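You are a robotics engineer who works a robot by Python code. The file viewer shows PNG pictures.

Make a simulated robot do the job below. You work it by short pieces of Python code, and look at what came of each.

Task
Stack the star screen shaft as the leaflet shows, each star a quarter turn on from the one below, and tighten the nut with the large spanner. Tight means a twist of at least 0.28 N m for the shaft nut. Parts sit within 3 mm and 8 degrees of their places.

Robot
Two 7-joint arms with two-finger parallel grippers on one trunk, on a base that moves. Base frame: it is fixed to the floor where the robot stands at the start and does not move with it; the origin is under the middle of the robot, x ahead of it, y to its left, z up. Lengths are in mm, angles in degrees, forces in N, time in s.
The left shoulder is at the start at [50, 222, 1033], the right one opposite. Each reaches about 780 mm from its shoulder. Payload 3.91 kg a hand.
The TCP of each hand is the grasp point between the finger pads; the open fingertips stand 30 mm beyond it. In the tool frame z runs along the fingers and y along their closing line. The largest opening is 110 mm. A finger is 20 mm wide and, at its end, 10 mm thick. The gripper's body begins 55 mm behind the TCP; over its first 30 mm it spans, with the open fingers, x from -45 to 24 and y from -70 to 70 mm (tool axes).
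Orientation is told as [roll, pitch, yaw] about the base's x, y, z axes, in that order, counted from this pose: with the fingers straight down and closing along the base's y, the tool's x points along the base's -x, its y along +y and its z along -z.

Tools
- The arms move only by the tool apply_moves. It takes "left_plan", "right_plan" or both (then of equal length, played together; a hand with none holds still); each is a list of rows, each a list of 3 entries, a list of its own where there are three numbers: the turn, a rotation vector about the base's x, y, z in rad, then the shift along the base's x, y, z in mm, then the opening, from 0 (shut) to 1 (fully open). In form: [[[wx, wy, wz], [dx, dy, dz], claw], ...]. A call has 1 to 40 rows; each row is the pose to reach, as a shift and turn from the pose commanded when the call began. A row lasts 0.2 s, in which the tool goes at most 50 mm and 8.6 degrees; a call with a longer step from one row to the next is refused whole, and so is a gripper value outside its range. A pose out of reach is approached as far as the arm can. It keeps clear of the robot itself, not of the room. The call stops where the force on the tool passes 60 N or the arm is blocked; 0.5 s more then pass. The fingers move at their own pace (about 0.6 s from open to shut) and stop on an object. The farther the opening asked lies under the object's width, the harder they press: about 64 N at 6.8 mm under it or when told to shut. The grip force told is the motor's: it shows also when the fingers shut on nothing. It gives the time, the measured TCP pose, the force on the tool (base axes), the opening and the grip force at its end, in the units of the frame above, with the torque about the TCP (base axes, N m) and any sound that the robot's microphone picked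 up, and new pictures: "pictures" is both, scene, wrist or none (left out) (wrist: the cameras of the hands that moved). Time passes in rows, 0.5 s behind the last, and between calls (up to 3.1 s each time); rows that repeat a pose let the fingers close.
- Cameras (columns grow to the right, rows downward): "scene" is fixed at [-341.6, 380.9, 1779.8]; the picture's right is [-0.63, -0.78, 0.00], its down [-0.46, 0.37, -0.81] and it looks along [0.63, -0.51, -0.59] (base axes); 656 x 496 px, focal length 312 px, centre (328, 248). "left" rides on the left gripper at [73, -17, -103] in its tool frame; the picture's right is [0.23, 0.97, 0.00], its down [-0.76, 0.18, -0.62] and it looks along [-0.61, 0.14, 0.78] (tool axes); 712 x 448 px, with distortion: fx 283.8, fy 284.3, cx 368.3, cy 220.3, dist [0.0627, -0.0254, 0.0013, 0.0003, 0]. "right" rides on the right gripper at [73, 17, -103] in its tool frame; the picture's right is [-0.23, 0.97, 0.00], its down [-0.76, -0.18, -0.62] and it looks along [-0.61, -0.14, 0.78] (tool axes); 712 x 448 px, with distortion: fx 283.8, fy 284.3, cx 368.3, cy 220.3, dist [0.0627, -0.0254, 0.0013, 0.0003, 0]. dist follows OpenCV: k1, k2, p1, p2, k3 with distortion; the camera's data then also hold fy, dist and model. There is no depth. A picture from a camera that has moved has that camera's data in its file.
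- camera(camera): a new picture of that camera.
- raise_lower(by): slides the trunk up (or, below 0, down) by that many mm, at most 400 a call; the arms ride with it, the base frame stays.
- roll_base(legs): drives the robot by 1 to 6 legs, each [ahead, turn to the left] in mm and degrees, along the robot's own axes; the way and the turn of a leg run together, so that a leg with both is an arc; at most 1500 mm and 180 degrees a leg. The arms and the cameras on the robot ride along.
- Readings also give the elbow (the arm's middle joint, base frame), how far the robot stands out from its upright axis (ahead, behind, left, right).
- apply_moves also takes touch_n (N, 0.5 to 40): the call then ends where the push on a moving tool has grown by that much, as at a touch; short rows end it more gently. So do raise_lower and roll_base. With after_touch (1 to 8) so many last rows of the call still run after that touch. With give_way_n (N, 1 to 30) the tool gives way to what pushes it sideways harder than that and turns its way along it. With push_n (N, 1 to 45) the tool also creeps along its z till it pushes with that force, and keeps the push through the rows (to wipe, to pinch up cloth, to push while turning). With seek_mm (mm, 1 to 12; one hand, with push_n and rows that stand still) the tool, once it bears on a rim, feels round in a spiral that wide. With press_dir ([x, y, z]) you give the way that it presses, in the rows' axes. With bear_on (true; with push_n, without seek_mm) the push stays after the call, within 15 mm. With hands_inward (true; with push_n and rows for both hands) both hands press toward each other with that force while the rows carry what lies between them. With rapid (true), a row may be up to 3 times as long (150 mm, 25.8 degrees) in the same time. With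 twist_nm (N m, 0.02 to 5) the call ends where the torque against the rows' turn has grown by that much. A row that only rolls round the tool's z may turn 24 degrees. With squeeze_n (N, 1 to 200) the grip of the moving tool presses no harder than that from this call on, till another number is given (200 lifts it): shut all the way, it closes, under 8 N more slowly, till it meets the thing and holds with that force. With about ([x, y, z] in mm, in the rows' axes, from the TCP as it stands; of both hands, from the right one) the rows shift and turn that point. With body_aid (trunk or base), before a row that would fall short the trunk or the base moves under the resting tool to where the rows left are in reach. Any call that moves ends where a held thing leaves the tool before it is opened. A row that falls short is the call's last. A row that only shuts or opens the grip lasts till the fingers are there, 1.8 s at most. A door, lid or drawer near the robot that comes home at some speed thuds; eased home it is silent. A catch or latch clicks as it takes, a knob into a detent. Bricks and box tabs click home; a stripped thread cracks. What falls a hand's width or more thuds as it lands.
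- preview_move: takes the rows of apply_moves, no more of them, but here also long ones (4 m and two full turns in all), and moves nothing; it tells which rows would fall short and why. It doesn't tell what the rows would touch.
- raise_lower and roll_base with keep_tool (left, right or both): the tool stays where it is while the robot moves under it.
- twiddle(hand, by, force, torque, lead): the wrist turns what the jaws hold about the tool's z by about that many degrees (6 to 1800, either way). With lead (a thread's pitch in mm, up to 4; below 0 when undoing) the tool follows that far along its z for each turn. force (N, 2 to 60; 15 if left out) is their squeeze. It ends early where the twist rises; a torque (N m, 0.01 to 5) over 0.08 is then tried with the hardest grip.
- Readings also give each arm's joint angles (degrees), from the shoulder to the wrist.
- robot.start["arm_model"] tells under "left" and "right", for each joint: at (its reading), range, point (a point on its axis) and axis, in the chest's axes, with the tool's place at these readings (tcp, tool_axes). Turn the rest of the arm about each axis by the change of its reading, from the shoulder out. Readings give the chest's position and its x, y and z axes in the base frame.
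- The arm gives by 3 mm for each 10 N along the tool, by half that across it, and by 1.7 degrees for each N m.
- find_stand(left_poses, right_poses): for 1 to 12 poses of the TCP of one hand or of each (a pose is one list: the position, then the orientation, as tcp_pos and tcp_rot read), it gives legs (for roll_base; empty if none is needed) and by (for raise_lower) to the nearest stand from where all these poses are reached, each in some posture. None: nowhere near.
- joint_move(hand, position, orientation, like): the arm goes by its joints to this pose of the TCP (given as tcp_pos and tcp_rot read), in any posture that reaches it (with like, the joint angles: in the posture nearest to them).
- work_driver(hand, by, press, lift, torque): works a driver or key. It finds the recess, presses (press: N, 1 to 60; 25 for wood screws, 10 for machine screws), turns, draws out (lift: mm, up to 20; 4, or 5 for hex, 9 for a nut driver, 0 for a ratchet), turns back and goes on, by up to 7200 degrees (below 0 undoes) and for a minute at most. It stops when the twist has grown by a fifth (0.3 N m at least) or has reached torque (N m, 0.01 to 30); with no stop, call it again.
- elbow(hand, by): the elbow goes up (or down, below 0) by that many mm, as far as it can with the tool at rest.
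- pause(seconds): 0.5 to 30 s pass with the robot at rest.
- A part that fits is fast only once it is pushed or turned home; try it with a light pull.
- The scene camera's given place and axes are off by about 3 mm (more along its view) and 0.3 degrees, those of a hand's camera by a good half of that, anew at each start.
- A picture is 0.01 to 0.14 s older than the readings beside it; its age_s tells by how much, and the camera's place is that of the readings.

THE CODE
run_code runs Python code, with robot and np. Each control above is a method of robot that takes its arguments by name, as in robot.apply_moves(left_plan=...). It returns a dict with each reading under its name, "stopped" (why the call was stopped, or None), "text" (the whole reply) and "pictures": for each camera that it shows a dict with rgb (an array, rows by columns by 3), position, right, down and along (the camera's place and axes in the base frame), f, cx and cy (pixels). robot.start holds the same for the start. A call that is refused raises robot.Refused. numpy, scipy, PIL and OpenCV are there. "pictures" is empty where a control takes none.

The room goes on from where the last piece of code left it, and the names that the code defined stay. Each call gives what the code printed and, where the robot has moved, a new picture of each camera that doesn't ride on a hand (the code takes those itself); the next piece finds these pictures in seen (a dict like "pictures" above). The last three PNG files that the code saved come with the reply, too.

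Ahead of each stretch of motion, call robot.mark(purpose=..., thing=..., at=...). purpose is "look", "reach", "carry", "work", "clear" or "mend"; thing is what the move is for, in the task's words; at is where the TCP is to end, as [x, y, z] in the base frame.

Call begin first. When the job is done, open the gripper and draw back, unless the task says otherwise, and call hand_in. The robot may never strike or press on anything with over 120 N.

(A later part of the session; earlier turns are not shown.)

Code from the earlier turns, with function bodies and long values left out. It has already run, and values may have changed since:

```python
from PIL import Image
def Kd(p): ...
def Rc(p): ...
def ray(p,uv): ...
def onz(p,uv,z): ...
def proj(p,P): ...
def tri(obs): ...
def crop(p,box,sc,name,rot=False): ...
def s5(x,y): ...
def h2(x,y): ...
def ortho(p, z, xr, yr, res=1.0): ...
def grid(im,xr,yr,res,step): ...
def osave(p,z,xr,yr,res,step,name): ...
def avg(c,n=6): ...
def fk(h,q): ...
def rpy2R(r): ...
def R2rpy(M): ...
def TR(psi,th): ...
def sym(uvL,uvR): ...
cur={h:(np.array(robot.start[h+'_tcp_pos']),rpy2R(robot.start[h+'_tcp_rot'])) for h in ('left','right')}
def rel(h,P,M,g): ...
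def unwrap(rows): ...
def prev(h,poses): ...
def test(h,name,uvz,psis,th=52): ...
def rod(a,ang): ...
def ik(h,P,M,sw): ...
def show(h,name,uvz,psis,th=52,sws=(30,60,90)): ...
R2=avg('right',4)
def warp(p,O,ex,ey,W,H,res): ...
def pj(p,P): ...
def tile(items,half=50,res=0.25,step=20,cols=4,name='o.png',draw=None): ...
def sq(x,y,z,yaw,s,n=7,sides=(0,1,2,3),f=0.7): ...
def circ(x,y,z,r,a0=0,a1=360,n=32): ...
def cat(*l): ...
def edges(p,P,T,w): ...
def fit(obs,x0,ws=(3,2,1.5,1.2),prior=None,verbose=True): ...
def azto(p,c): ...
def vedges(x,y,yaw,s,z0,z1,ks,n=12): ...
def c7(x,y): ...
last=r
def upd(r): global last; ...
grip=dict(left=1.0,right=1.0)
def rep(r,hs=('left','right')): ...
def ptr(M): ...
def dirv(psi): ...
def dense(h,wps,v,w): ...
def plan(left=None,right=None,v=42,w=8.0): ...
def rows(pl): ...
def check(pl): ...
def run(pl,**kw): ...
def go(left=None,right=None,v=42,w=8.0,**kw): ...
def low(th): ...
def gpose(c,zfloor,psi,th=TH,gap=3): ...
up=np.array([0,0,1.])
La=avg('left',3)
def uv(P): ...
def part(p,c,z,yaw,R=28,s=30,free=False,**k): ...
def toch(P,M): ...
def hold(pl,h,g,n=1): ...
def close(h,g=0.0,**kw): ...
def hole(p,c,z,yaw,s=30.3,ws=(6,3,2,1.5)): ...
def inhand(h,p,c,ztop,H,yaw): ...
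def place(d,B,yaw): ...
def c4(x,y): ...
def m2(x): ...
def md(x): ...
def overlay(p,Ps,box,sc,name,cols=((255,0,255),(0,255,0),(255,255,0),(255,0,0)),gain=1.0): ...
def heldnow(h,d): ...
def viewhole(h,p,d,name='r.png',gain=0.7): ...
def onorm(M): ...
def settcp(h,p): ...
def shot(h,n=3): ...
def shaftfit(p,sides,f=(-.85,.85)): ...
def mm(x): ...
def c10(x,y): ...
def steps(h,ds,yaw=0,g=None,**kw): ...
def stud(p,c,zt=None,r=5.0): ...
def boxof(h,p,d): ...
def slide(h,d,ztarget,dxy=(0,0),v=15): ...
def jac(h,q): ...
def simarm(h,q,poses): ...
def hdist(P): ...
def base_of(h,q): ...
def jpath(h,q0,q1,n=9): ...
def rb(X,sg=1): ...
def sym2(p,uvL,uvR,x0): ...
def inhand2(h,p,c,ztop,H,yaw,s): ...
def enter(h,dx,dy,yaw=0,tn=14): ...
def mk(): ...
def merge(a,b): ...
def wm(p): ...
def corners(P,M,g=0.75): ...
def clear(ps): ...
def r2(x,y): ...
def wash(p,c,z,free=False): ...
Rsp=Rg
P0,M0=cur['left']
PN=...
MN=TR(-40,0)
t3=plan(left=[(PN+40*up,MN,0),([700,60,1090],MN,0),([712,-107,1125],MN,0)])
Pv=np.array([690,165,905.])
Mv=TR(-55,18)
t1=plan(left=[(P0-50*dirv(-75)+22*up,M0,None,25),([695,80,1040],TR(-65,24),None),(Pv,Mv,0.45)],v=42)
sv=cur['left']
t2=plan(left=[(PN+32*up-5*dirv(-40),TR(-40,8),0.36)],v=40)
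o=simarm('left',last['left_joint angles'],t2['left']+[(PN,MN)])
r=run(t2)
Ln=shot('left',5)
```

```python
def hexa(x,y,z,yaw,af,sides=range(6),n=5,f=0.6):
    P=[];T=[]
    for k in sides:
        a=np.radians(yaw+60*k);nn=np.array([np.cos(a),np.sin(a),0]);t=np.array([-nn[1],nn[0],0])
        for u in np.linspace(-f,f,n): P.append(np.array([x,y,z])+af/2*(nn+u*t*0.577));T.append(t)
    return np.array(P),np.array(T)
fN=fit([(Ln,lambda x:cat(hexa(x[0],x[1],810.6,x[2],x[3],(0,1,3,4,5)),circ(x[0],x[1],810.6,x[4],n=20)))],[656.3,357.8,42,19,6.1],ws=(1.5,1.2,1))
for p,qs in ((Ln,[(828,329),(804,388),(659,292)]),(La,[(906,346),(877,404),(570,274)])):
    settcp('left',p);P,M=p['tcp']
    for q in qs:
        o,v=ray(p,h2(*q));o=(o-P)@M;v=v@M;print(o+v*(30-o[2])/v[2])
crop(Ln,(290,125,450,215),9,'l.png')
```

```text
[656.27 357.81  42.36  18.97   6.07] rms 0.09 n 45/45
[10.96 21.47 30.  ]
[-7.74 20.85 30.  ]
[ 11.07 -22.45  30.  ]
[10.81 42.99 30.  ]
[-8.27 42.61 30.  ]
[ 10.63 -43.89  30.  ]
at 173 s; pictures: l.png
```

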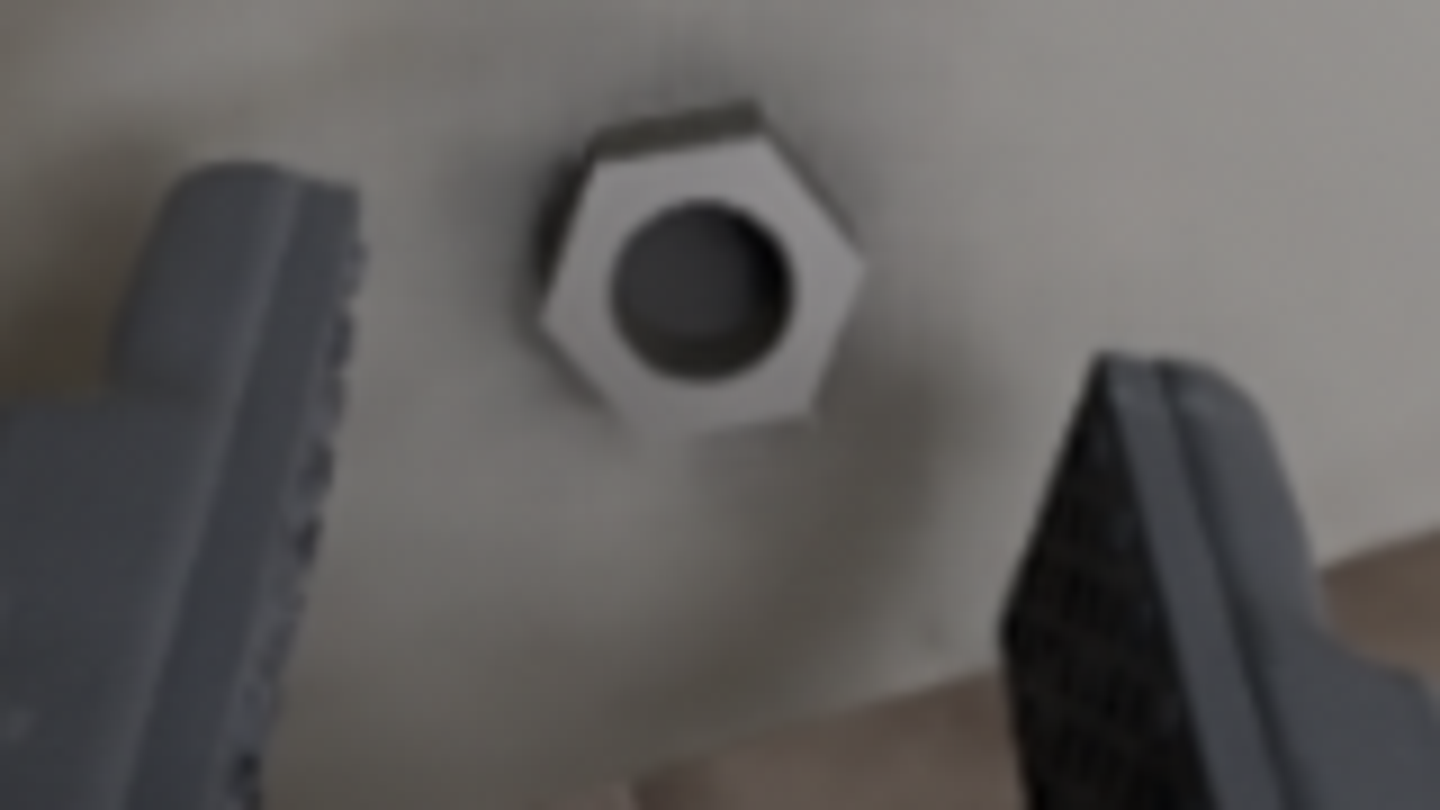

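```python
MN=TR(fN[2]-90,0);AX=np.array([1.3,-0.8,0])
PN=np.r_[fN[:2],833.4]-MN@AX
r=go(left=[(PN+12*up,MN,0.30),(PN,MN,0.30)],v=10,w=5)
p=shot('left')
def nutc(p,c,z): return fit([(p,lambda x:circ(x[0],x[1],z,x[2],n=24))],[c[0],c[1],6.1],ws=(4,2,1.5))
f=nutc(p,fN,810.6);d=(np.r_[f[:2],810.6]-cur['left'][0])@cur['left'][1];print(d,hdist(np.array(r['left_elbow'])))
crop(p,(290,125,450,235),8,'l.png')
```

```text
6 rows: every row is in reach
t 174.3 stopped: None | base [324.4, -46.8, -8.7] chest [324.6, -47.9, 1142.3]
  left [652.2, 357.6, 836.5] psi/th/roll [-47.8  -0.3   0.1] F [-0.2, 0.0, 0.4] T [0.01, 0.0, 0.03] w 34.1 g 0.1 
    q [-34.5, 56.1, 31.5, 118.8, -117.9, 96.6, -30.5] el [372.4, 427.4, 1004.9]
  >> left joints allow a turn about the tool's z of: [150.0, -210.0]
cam-tcp minus reading [ 0.47 -0.65 -1.7 ]
[656.54 355.8    6.1 ] rms 0.09 n 24/24
[ 3.53 -2.07 24.19] 89.56003573022959
at 174 s; pictures: scene, l.png
```

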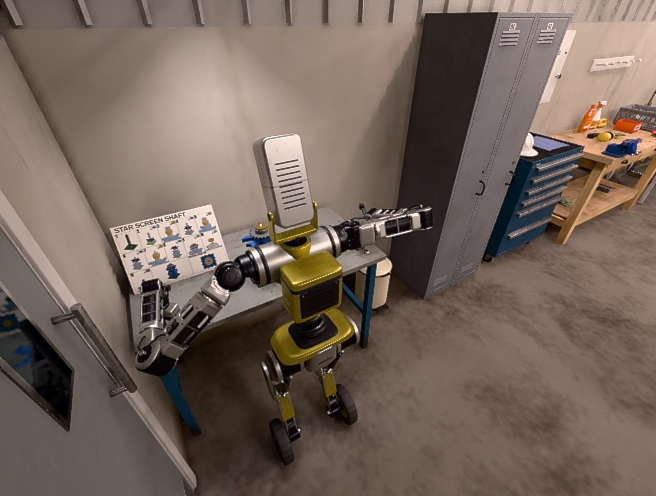

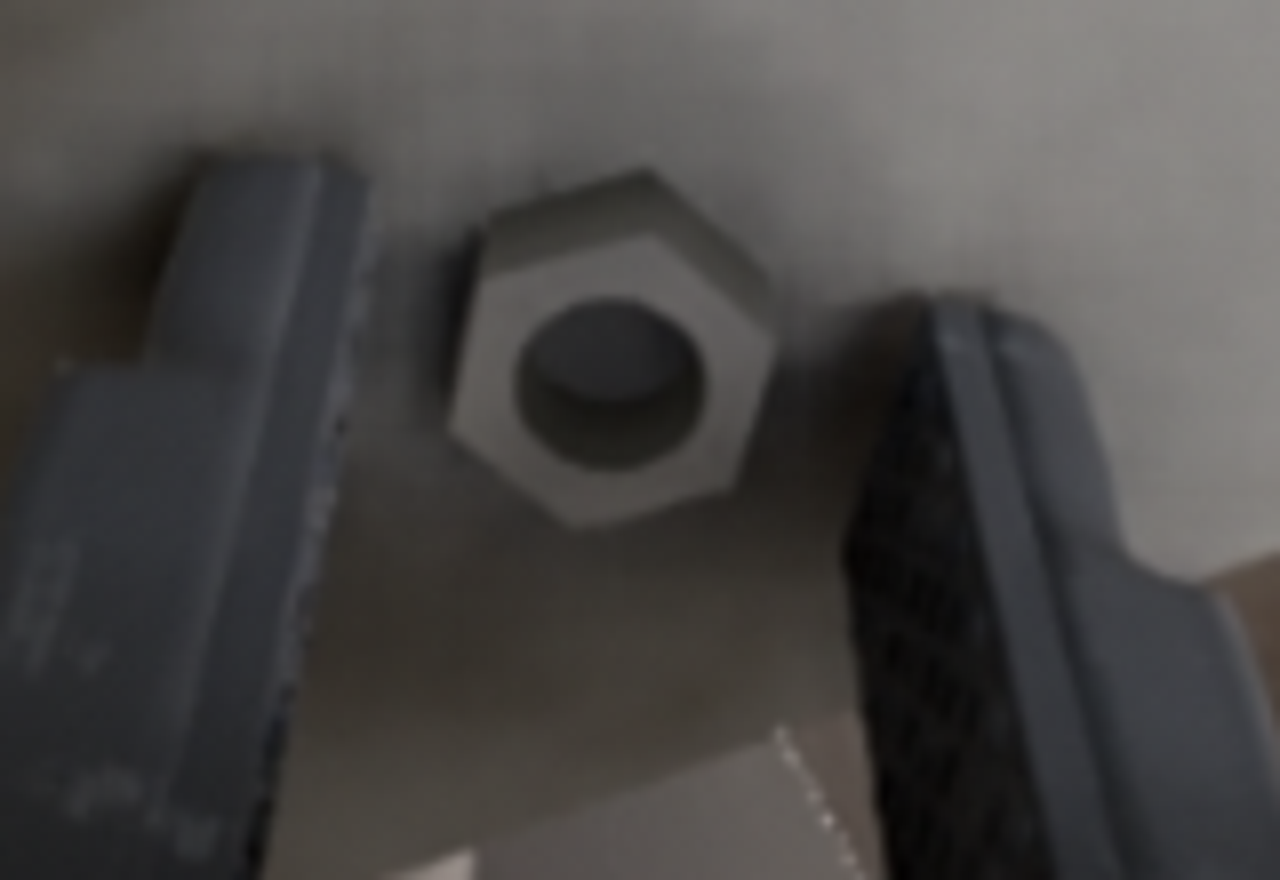

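```python
dd=cur['left'][1]@np.array([2.0,-1.2,1.5])
r=steps('left',[dd*0.6,dd]);print(hdist(np.array(r['left_elbow'])))
r=close('left',0.0,squeeze_n=30)
p=shot('left',5)
fN=fit([(p,lambda x:cat(hexa(x[0],x[1],x[2],x[3],19,(1,2,4,5)),circ(x[0],x[1],x[2],6.08,n=24)))],[f[0],f[1],810.6,42.3],ws=(4,2,1.5,1.2),prior=[9,9,1,9])
P,M=cur['left'];hn=dict(b=(np.r_[fN[:2],fN[2]-10]-P)@M,M=M.T@rod([0,0,1],np.radians(ptr(M)[0])),H=10,s=12.2);print(hn['b'])
crop(p,(290,125,450,235),8,'l.png');pN=p
for via,ps,th in (([700,345,850],-35,20),([720,320,850],-35,25),([690,300,850],-50,20),([720,360,850],-20,20)):
    tp=plan(left=[(P+[3,0,10],None,None,12),(via,TR(ps,th),None),([760,170,930],TR(-30,22),None),([730,10,1110],TR(0,8),None),([712,-107,1135],TR(20,0),None)])
    o=simarm('left',last['left_joint angles'],tp['left']);print(via,[(int(hdist(a[1])),int(a[0][5])) for a in o[:12]],max(uv(a[1])[1] for a in o))
```

```text
t 175.0 stopped: None | base [324.4, -46.8, -8.7] chest [324.6, -47.9, 1142.3]
  left [655.8, 357.1, 835.3] psi/th/roll [-47.7  -0.4   0. ] F [-0.4, 0.0, -0.2] T [0.01, 0.04, 0.0] w 34.1 g 0.0 
    q [-34.0, 56.4, 30.7, 118.3, -118.0, 96.3, -30.3] el [374.2, 427.9, 1003.6]
  >> left joints allow a turn about the tool's z of: [150.0, -210.0]
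89.80534505250787
t 176.5 stopped: None | base [324.4, -46.8, -8.7] chest [324.6, -47.9, 1142.3]
  left [655.9, 357.0, 835.4] psi/th/roll [-47.7  -0.4   0. ] F [0.1, 0.1, 0.9] T [0.0, 0.01, -0.01] w 18.1 g 31.4 
    q [-34.0, 56.4, 30.7, 118.3, -118.0, 96.2, -30.3] el [374.2, 427.9, 1003.6]
  >> left_mean force: [-0.05, 0.0, -0.07]
  >> right_mean force: [-0.16, 0.11, 0.03]
  >> left joints allow a turn about the tool's z of: [150.0, -210.0]
cam-tcp minus reading [-0.41 -0.6  -0.58]
[656.73 356.61 810.74  42.31] rms 0.14 n 42/44
[ 0.73 -1.05 34.08]
[700, 345, 850] [(91, 97), (92, 96), (101, 93), (110, 90), (117, 87), (115, 87), (118, 88), (133, 90), (161, 94), (198, 100), (245, 110), (299, 121)] 479.0
[720, 320, 850] [(91, 97), (92, 96), (100, 93), (109, 89), (119, 85), (122, 83), (124, 85), (138, 89), (167, 95), (205, 102), (253, 113), (307, 123)] 479.0
[690, 300, 850] [(91, 97), (93, 96), (101, 92), (110, 88), (113, 87), (123, 88), (150, 92), (189, 99), (234, 108), (288, 120), (345, 130), (399, 140)] 479.0
[720, 360, 850] [(90, 97), (92, 97), (98, 94), (105, 92), (111, 89), (120, 86), (118, 87), (120, 88), (131, 90), (154, 94), (188, 99), (232, 108)] 480.0
at 177 s; pictures: scene, l.png
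```

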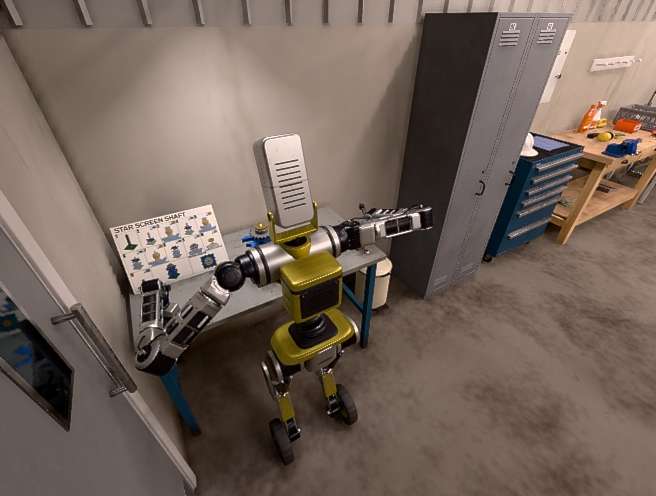

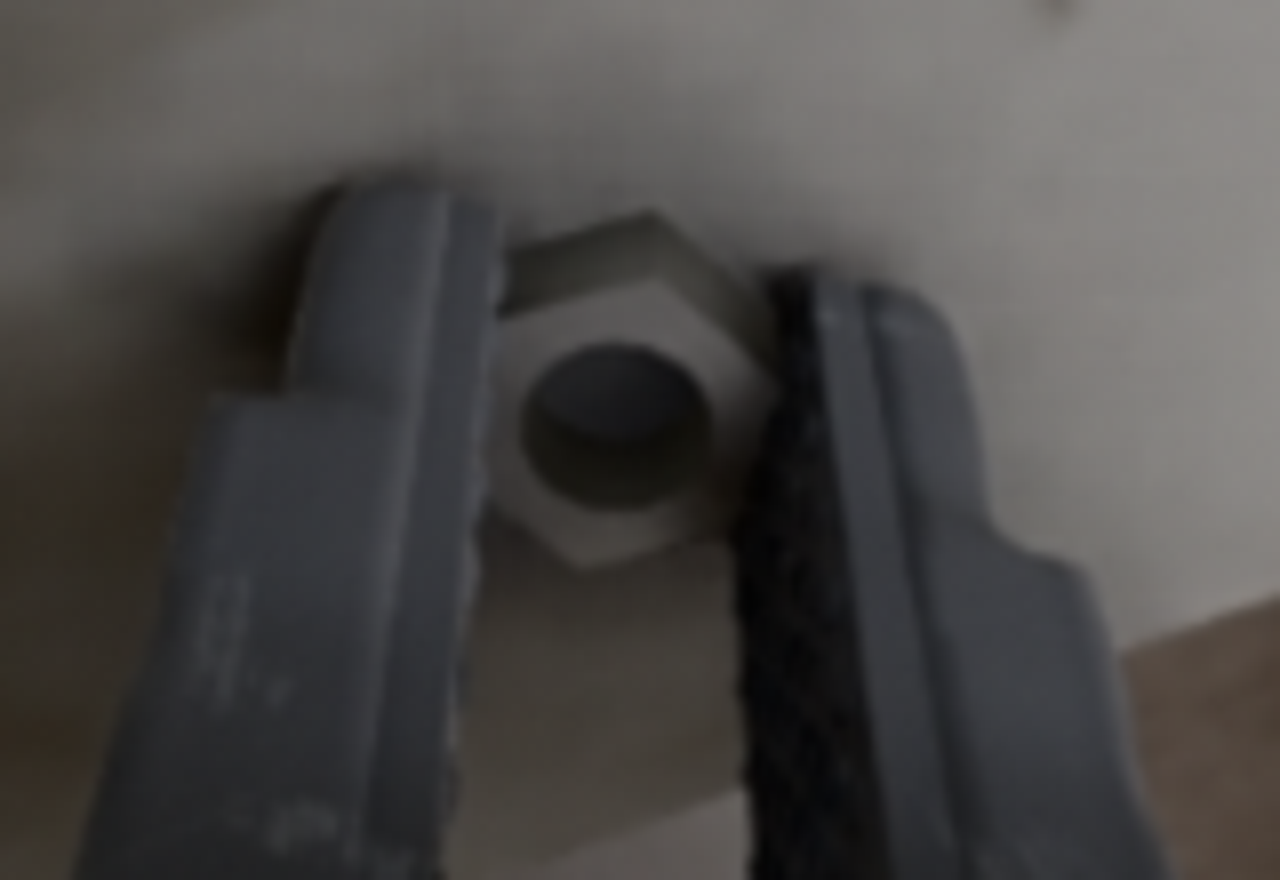

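```python
SHL=np.array([711.8,-106.2,1055.8]);ZST=1080.
Pa,Mt=place(hn,[SHL[0],SHL[1],ZST+22],50);Mt=TR(50,0)
robot.mark(purpose='carry',thing='nut',at=(Pa-22*up).round().tolist())
pl=plan(left=[(P+[4,-1,10],None,None,12),([715,322,850],TR(-35,23),None),([765,165,915],TR(-25,22),None),([745,60,1095],TR(10,10),None),(Pa+[10,45,10],TR(42,0),None),(Pa,Mt,None,22)],v=40)
print(clear(pl['left']))
assert check(pl) and clear(pl['left'])['stack']>105
r=run(pl)
Lh=shot('left',5);crop(Lh,(270,60,470,235),6,'l.png')
```

```text
{'stack': np.float64(181.0), 'vmax': np.float64(538.0), 'leaflet': np.float64(174.0), 'zmin': np.float64(810.0)}
23 rows: every row is in reach
t 181.6 stopped: None | base [324.4, -46.8, -8.7] chest [324.6, -47.9, 1142.5]
  left [711.4, -108.2, 1135.7] psi/th/roll [49.8 -0.2 -0.1] F [-0.3, 0.1, -0.5] T [0.02, 0.0, -0.04] w 18.1 g 31.4 
    q [117.6, 14.0, -89.4, 88.8, -63.0, 97.5, 135.6] el [673.3, 173.6, 1279.4]
  >> left joints allow a turn about the tool's z of: [310.0, -70.0]
cam-tcp minus reading [ 0.81 -0.53 -0.45]
at 182 s; pictures: scene, l.png
```

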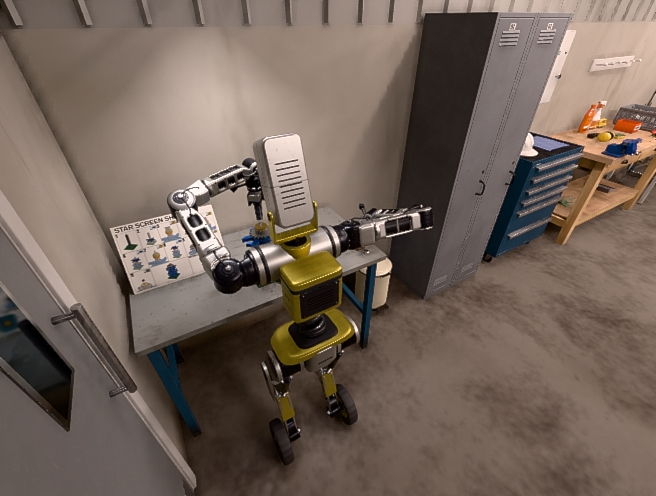

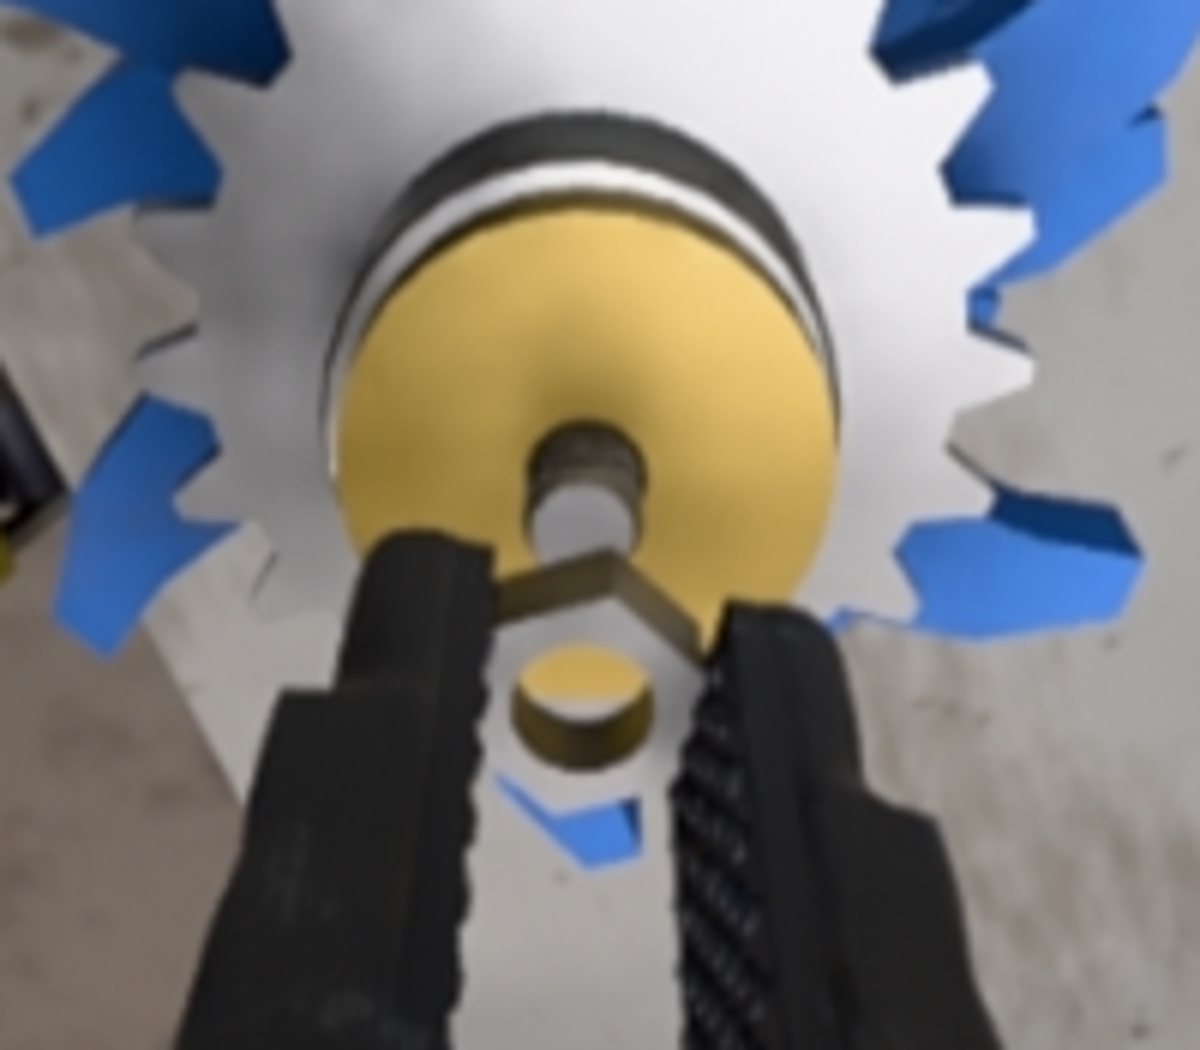

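```python
B,y,Mp=heldnow('left',hn);print('nut bottom',B);T=nutc(Lh,B,B[2]+10)
a=azto(Lh,SHL)
w=fit([(Lh,lambda x:cat(circ(x[0],x[1],x[2],25.95,a-110,a+120,40)))],[SHL[0],SHL[1],1069],ws=(3,2,1.2))
for zw in (w[2],1068.5,1070):
    s=fit([(Lh,lambda x:cat(circ(x[0],x[1],zw,x[4],a-110,a+120,40),circ(x[0],x[1],x[2],x[3],a-100,a+100,16),circ(x[0],x[1],zw,6.3,a-70,a+70,12)))],[w[0],w[1],zw+11.5,5.1,26],ws=(2,1.5,1.2));print(zw,s[:2]-T[:2])
```

```text
nut bottom [ 711.76 -107.46 1101.18]
[ 711.85 -107.39    6.14] rms 0.25 n 24/24
[ 712.96 -105.44 1067.59] rms 0.30 n 38/40
[ 712.84 -105.44 1080.56    4.9    26.01] rms 0.28 n 64/68
1067.5892045794822 [0.99 1.94]
[ 713.01 -105.12 1081.29    4.85   25.88] rms 0.29 n 64/68
1068.5 [1.17 2.26]
[ 713.28 -104.6  1082.52    4.8    25.69] rms 0.29 n 64/68
1070 [1.43 2.78]
at 182 s; pictures: none, as the robot has not moved
```

```python
r=steps('left',[(0.6,1.2,-3),(1.1,2.1,-8)]+[(1.1,2.1,-z) for z in (13,17,19,20.2,21.2,22.2,23.2,24.2,25.2,26.2,27.2)],touch_n=5)
Lh=shot('left',5);crop(Lh,(270,60,470,235),6,'l.png')
def nutstate(p):
    B,y,Mp=heldnow('left',hn);print('nut bottom',B);T=nutc(p,B,B[2]+10)
    a=azto(p,SHL)
    w=fit([(p,lambda x:cat(circ(x[0],x[1],x[2],26,a-65,a+85,40)))],[SHL[0],SHL[1],1068],ws=(3,2,1.2),prior=[9,9,1.5]);print('washer-nut',w[:2]-T[:2],'gap',B[2]-w[2])
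nutstate(Lh)
```

```text
t 184.4 stopped: None | base [324.4, -46.8, -8.7] chest [324.3, -47.7, 1142.5]
  left [712.8, -104.5, 1109.6] psi/th/roll [49.7 -0.2 -0.3] F [-1.4, 2.3, 2.5] T [0.02, 0.06, -0.04] w 18.0 g 31.6 
    q [115.2, 15.1, -90.9, 91.8, -65.1, 94.8, 136.3] el [680.5, 180.2, 1267.3]
  >> left joints allow a turn about the tool's z of: [310.0, -70.0]
cam-tcp minus reading [-0.3  -0.71 -0.82]
nut bottom [ 711.97 -103.91 1074.71]
[ 711.78 -103.99    5.74] rms 0.50 n 21/24
[ 711.93 -104.85 1067.79] rms 0.22 n 38/40
washer-nut [ 0.15 -0.87] gap 6.9171744891250455
at 184 s; pictures: scene, l.png
```

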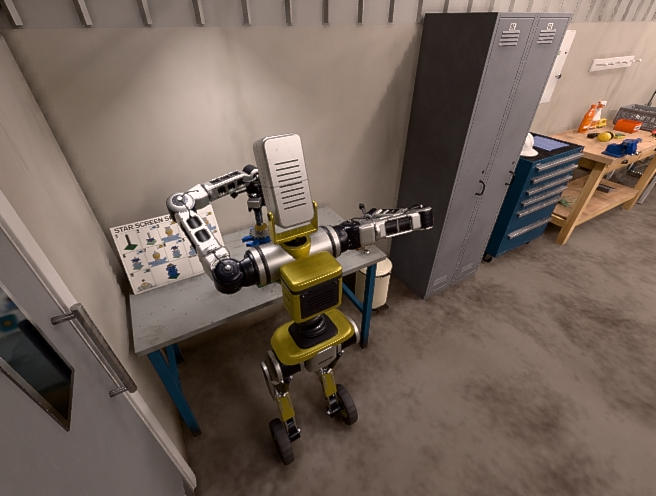

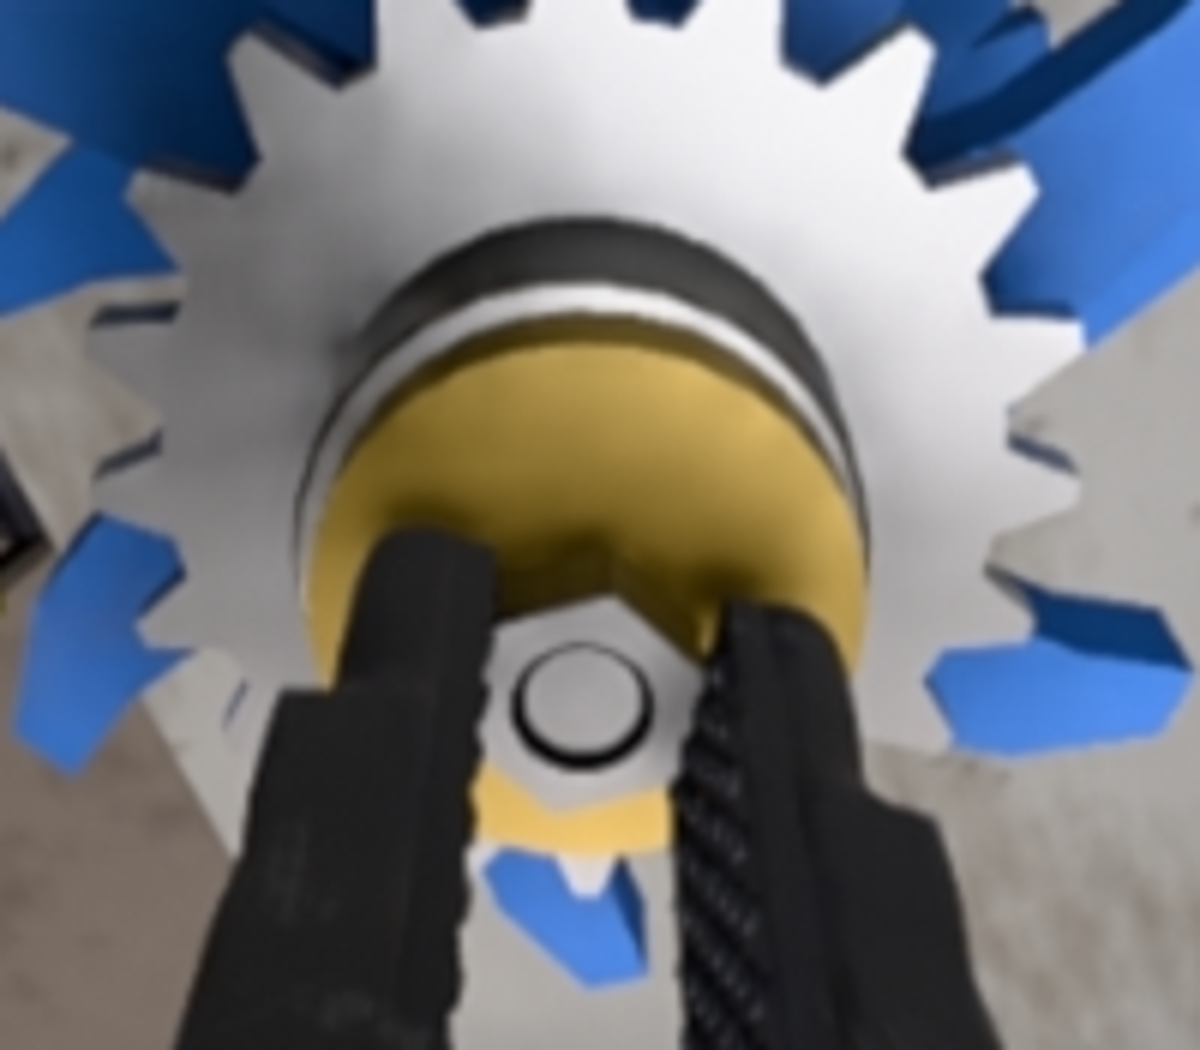

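```python
a=azto(pN,fN);print('nut bottom z',fit([(pN,lambda x:cat(circ(fN[0],fN[1],x[0],6.08,a+130,a+230,10),hexa(fN[0],fN[1],x[0],fN[3],19,(4,5))))],[801.5],ws=(2,1.5)),fN[2])
robot.mark(purpose='work',thing='nut',at=(cur['left'][0]-8*up).round().tolist())
def spin(h,angs,sh=(0,0),lead=1.75,**kw):
    r=robot.apply_moves(**{h+'_plan':[[[0,0,-float(np.radians(a))],[sh[0],sh[1],-lead*float(a)/360],grip[h]] for a in angs]},**kw);upd(r);rep(r,(h,));return r
r=spin('left',np.cumsum([5,10,15,20]+[22]*9+[18,14,8]),(-0.2,0.35),push_n=4,twist_nm=0.15)
Lh=shot('left',5);crop(Lh,(270,60,470,235),6,'l.png');nutstate(Lh)
```

```text
[801.29] rms 0.13 n 18/20
nut bottom z [801.29] 810.7405480367511
t 188.2 stopped: None | base [324.4, -46.8, -8.7] chest [323.3, -48.2, 1143.4]
  left [711.9, -103.6, 1109.1] psi/th/roll [122.1  -0.3  -0.5] F [-4.9, -0.1, 4.5] T [0.1, 0.21, 0.03] w 18.1 g 31.7 
    q [96.4, 12.1, -68.0, 92.5, -81.7, 112.5, -145.6] el [705.3, 162.0, 1186.2]
  >> left joints allow a turn about the tool's z of: [20.0, -360.0]
cam-tcp minus reading [-0.06 -1.94 -1.86]
nut bottom [ 710.35 -105.7  1073.17]
[ 710.25 -105.4     4.99] rms 0.09 n 24/24
[ 710.8  -106.37 1068.08] rms 0.26 n 38/40
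washer-nut [ 0.56 -0.96] gap 5.085860775287756
at 188 s; pictures: scene, l.png
```

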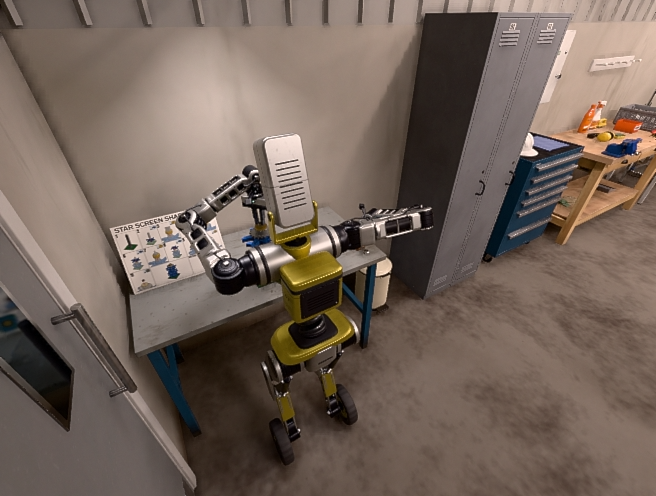

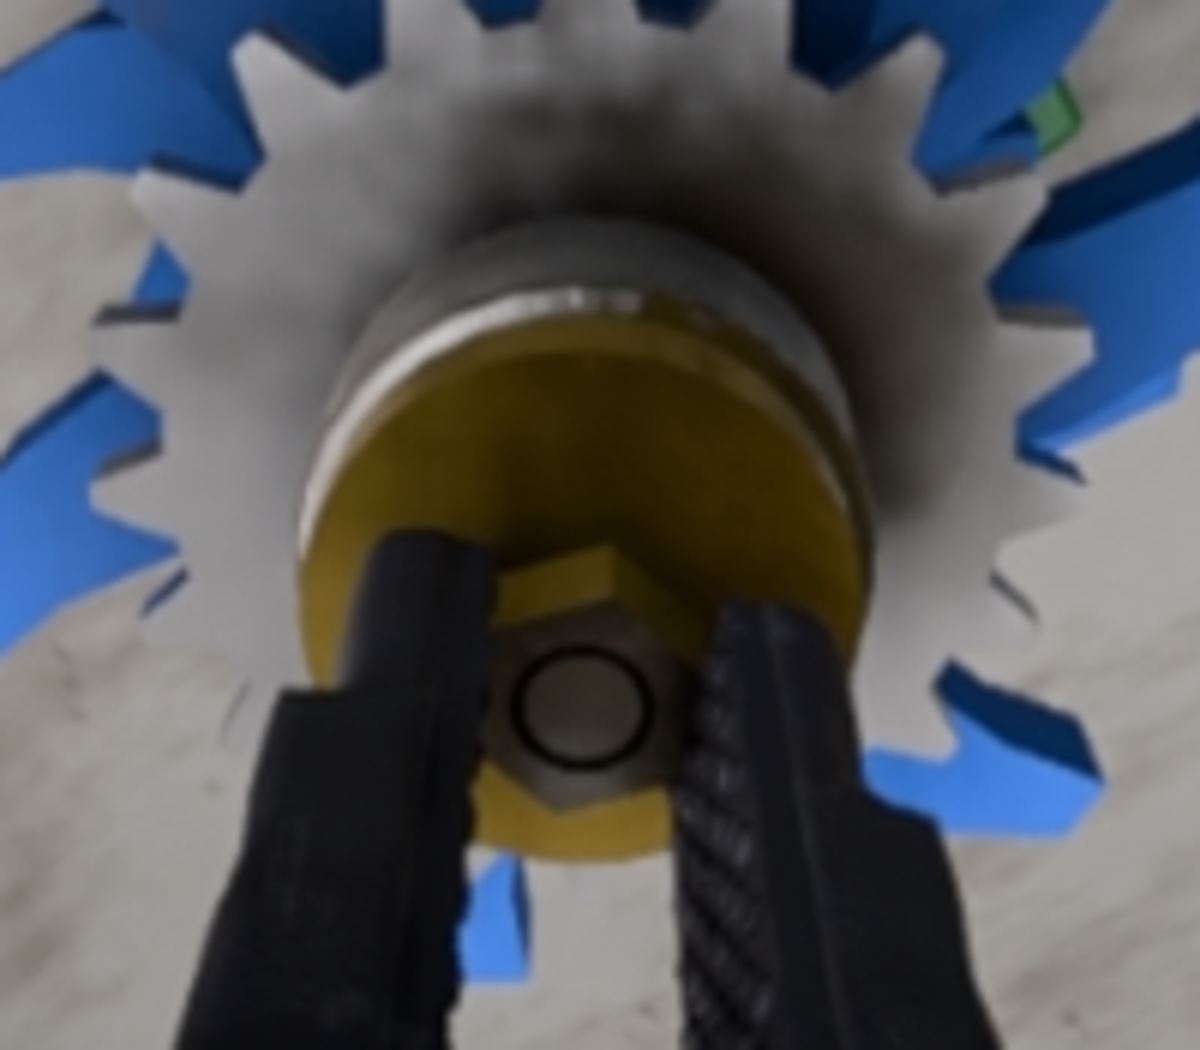

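```python
r=robot.twiddle(hand='left',by=1300,force=15,torque=0.07,lead=1.75);upd(r);rep(r,('left',))
Lh=shot('left',5);crop(Lh,(270,60,470,235),6,'l.png');nutstate(Lh)
```

```text
t 234.9 stopped: the twist at the wrist rose to the torque asked for | base [324.4, -46.8, -8.7] chest [324.6, -47.0, 1143.3]
  left [712.7, -105.0, 1103.5] psi/th/roll [-131.1    0.6   -1.1] F [-0.7, 1.1, -0.2] T [-0.01, -0.05, -0.01] w 29.4 g 0.1 
    q [98.0, 13.5, -71.0, 94.1, -80.7, 108.9, -38.5] el [702.5, 171.3, 1190.1]
  >> left_mean force: [-0.05, -0.12, 0.21]
  >> right_mean force: [0.18, 0.4, -0.5]
  >> fingers rolled: 1018.0
  >> strokes: 8
  >> stopped: the twist at the wrist rose to the torque asked for
cam-tcp minus reading [-1.04  0.29 -2.32]
nut bottom [ 712.29 -106.65 1067.14]
[ 711.99 -106.83    6.32] rms 0.45 n 19/24
[ 711.36 -107.8  1068.  ] rms 0.25 n 31/40
washer-nut [-0.63 -0.97] gap -0.8649722609407036
at 235 s; pictures: scene, l.png
```

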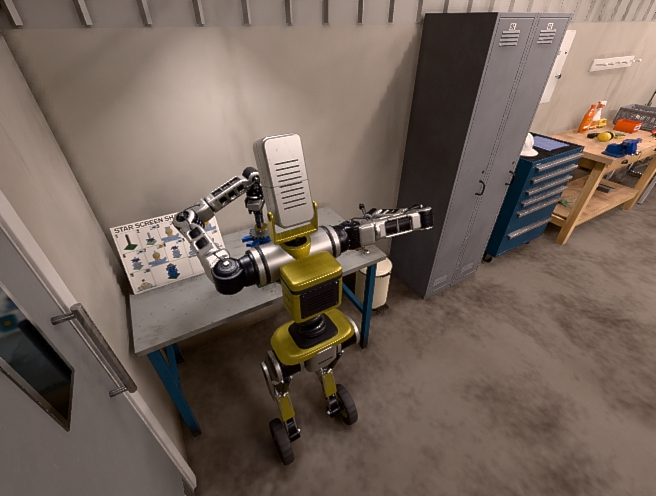

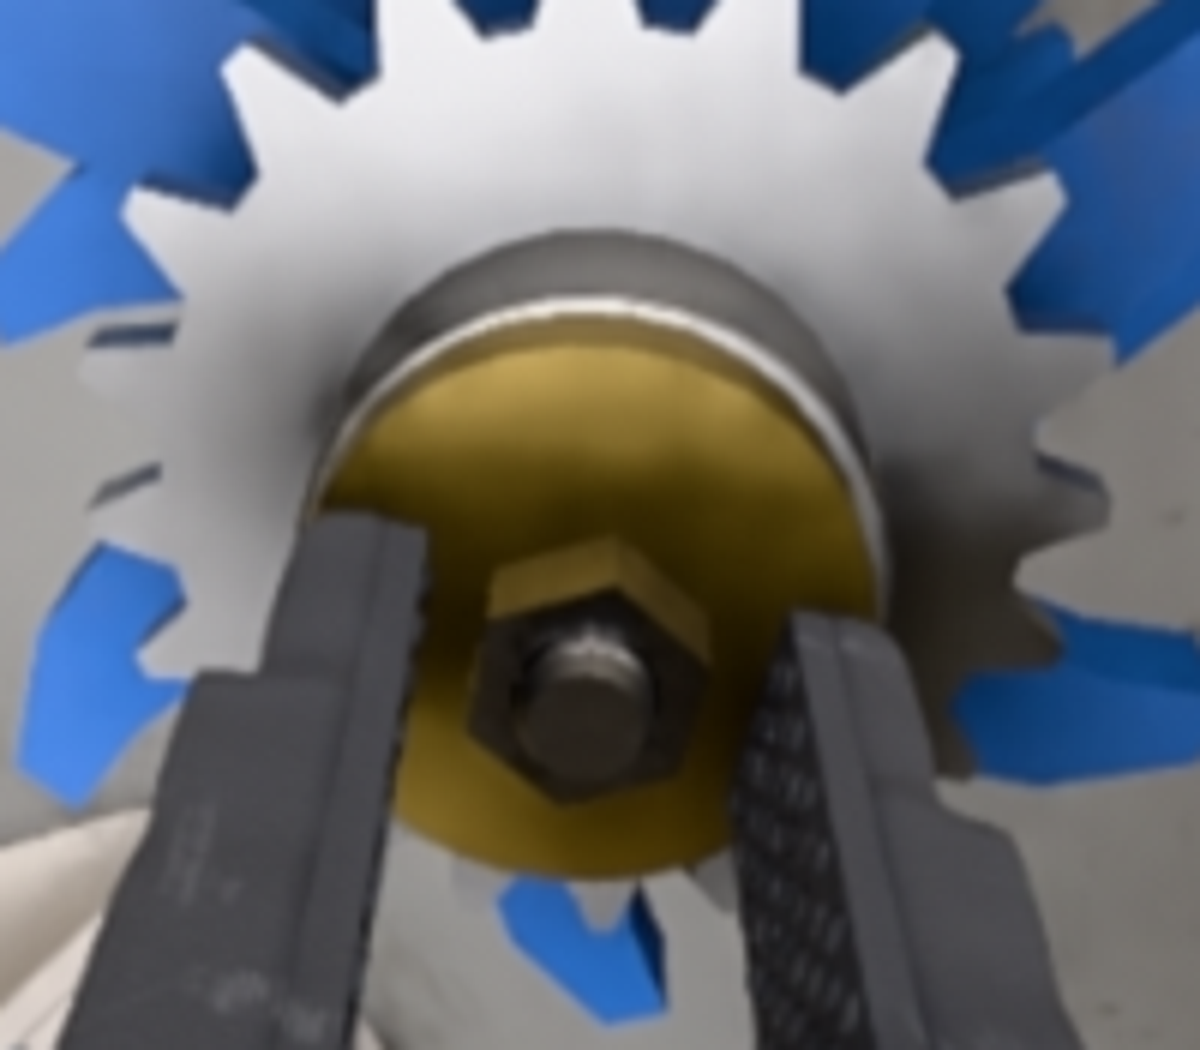

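```python
LN2=Lh
fN2=fit([(Lh,lambda x:hexa(x[0],x[1],1077.3,x[2],x[3],n=7))],[712,-107,-41,19],ws=(3,2,1.5,1.2))
xr=(600,760);yr=(-640,-555)
im=grid(ortho(Rsp,819,xr,yr,0.16),xr,yr,0.16,10)
xr2=(695,755);yr2=(-635,-575)
im2=grid(ortho(Rsp,819,xr2,yr2,0.06),xr2,yr2,0.06,10)
Image.fromarray(np.hstack([im[:1000],im2[:1000]])).save('o.png')
crop(Rsp,(320,30,420,180),7,'r.png')
print('support corners',tri([(Rsp,h2(812,260)),(R2,r2(1036,335))]),tri([(Rsp,h2(678,288)),(R2,r2(989,343))]))
```

```text
[ 711.33 -107.23  -40.57   18.85] rms 0.13 n 36/42
support corners (array([ 673.5, -620.5,  819.3]), [array([0.2, 1. ]), array([0.2, 0.3])]) (array([ 683.1, -572.5,  816.3]), [array([-0.2, -0.9]), array([-0.1, -0.3])])
at 235 s; pictures: o.png, r.png
```

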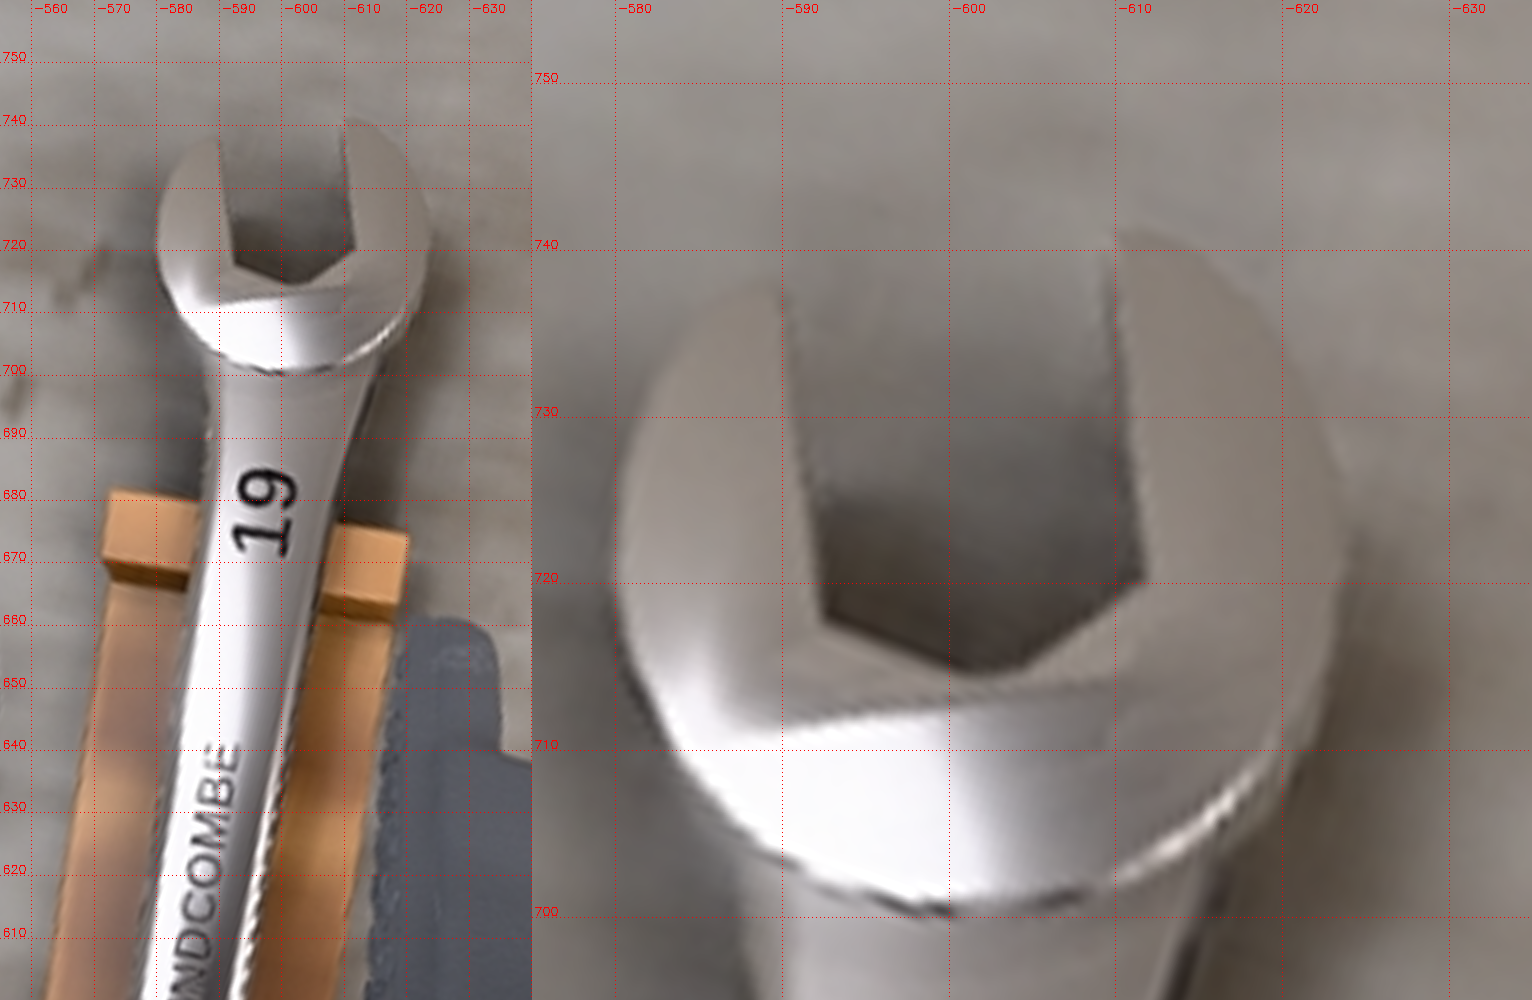

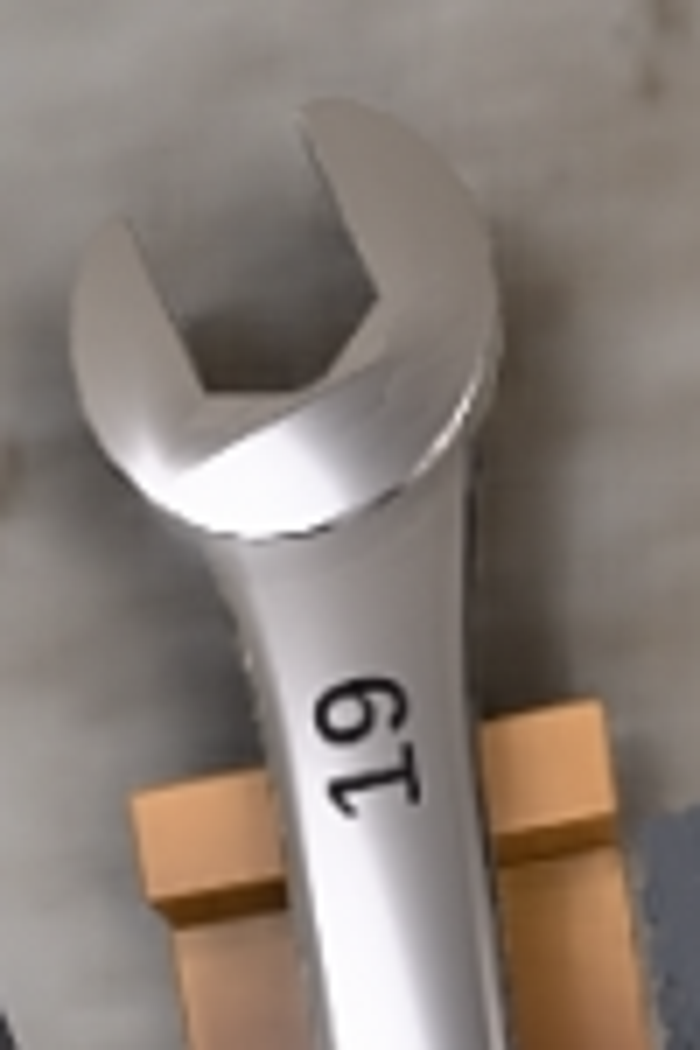

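```python
Rg=shot('right');print(Rg['position'],Rsp['position'])
NC=np.array([711.7,-105.8,1072.8])
P0,M0=cur['left']
Pl=NC-125*dirv(-105)+[0,0,40];Ml=TR(-105,50)
SPa=-8.7;MS=TR(SPa,40);PS=np.array([638,-591.1,837.7])-13*dirv(SPa)+(Rg['position']-Rsp['position'])*[1,1,0]
robot.mark(purpose='reach',thing='large spanner',at=PS.round().tolist())
pl=plan(left=[(P0+25*up,M0,0.4,18),(Pl+[-8,-35,18],TR(-112,34),0.8),(Pl,Ml,1.0)],right=[(PS+20*up,MS,None),(PS,MS,None)],v=38)
assert check(pl);r=run(pl)
Lg=shot('left',4);Rg=shot('right',4)
crop(Lg,(0,0,712,330),2,'l.png');crop(Rg,(0,0,712,330),2,'r.png')
```

```text
cam-tcp minus reading [-0.73 -0.37  0.15]
[ 610.9 -603.1 1017.8] [ 610.7 -603.4 1017.5]
11 rows: every row is in reach
t 237.6 stopped: None | base [324.4, -46.8, -8.7] chest [324.7, -47.0, 1143.4]
  left [744.2, 16.1, 1113.8] psi/th/roll [-105.3   49.9    0.1] F [-0.3, 0.2, 0.5] T [-0.01, 0.0, -0.02] w 110.2 g 0.1 
    q [80.5, 55.6, -59.5, 105.6, -53.8, 77.2, -43.9] el [621.4, 368.6, 1122.7]
  right [626.1, -589.1, 836.2] psi/th/roll [-8.3 40.1  0.2] F [1.0, -0.2, -0.5] T [0.02, 0.03, 0.0] w 47.1 g 0.0 
    q [73.8, 98.6, -108.8, 108.3, -124.3, 18.4, 32.4] el [265.6, -563.9, 1143.2]
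  >> left joints allow a turn about the tool's z of: [140.0, -230.0]
  >> right joints allow a turn about the tool's z of: [150.0, -250.0]
cam-tcp minus reading [ 0.08 -0.6  -1.38]
cam-tcp minus reading [-0.7   0.15 -0.15]
at 238 s; pictures: scene, l.png, r.png
```

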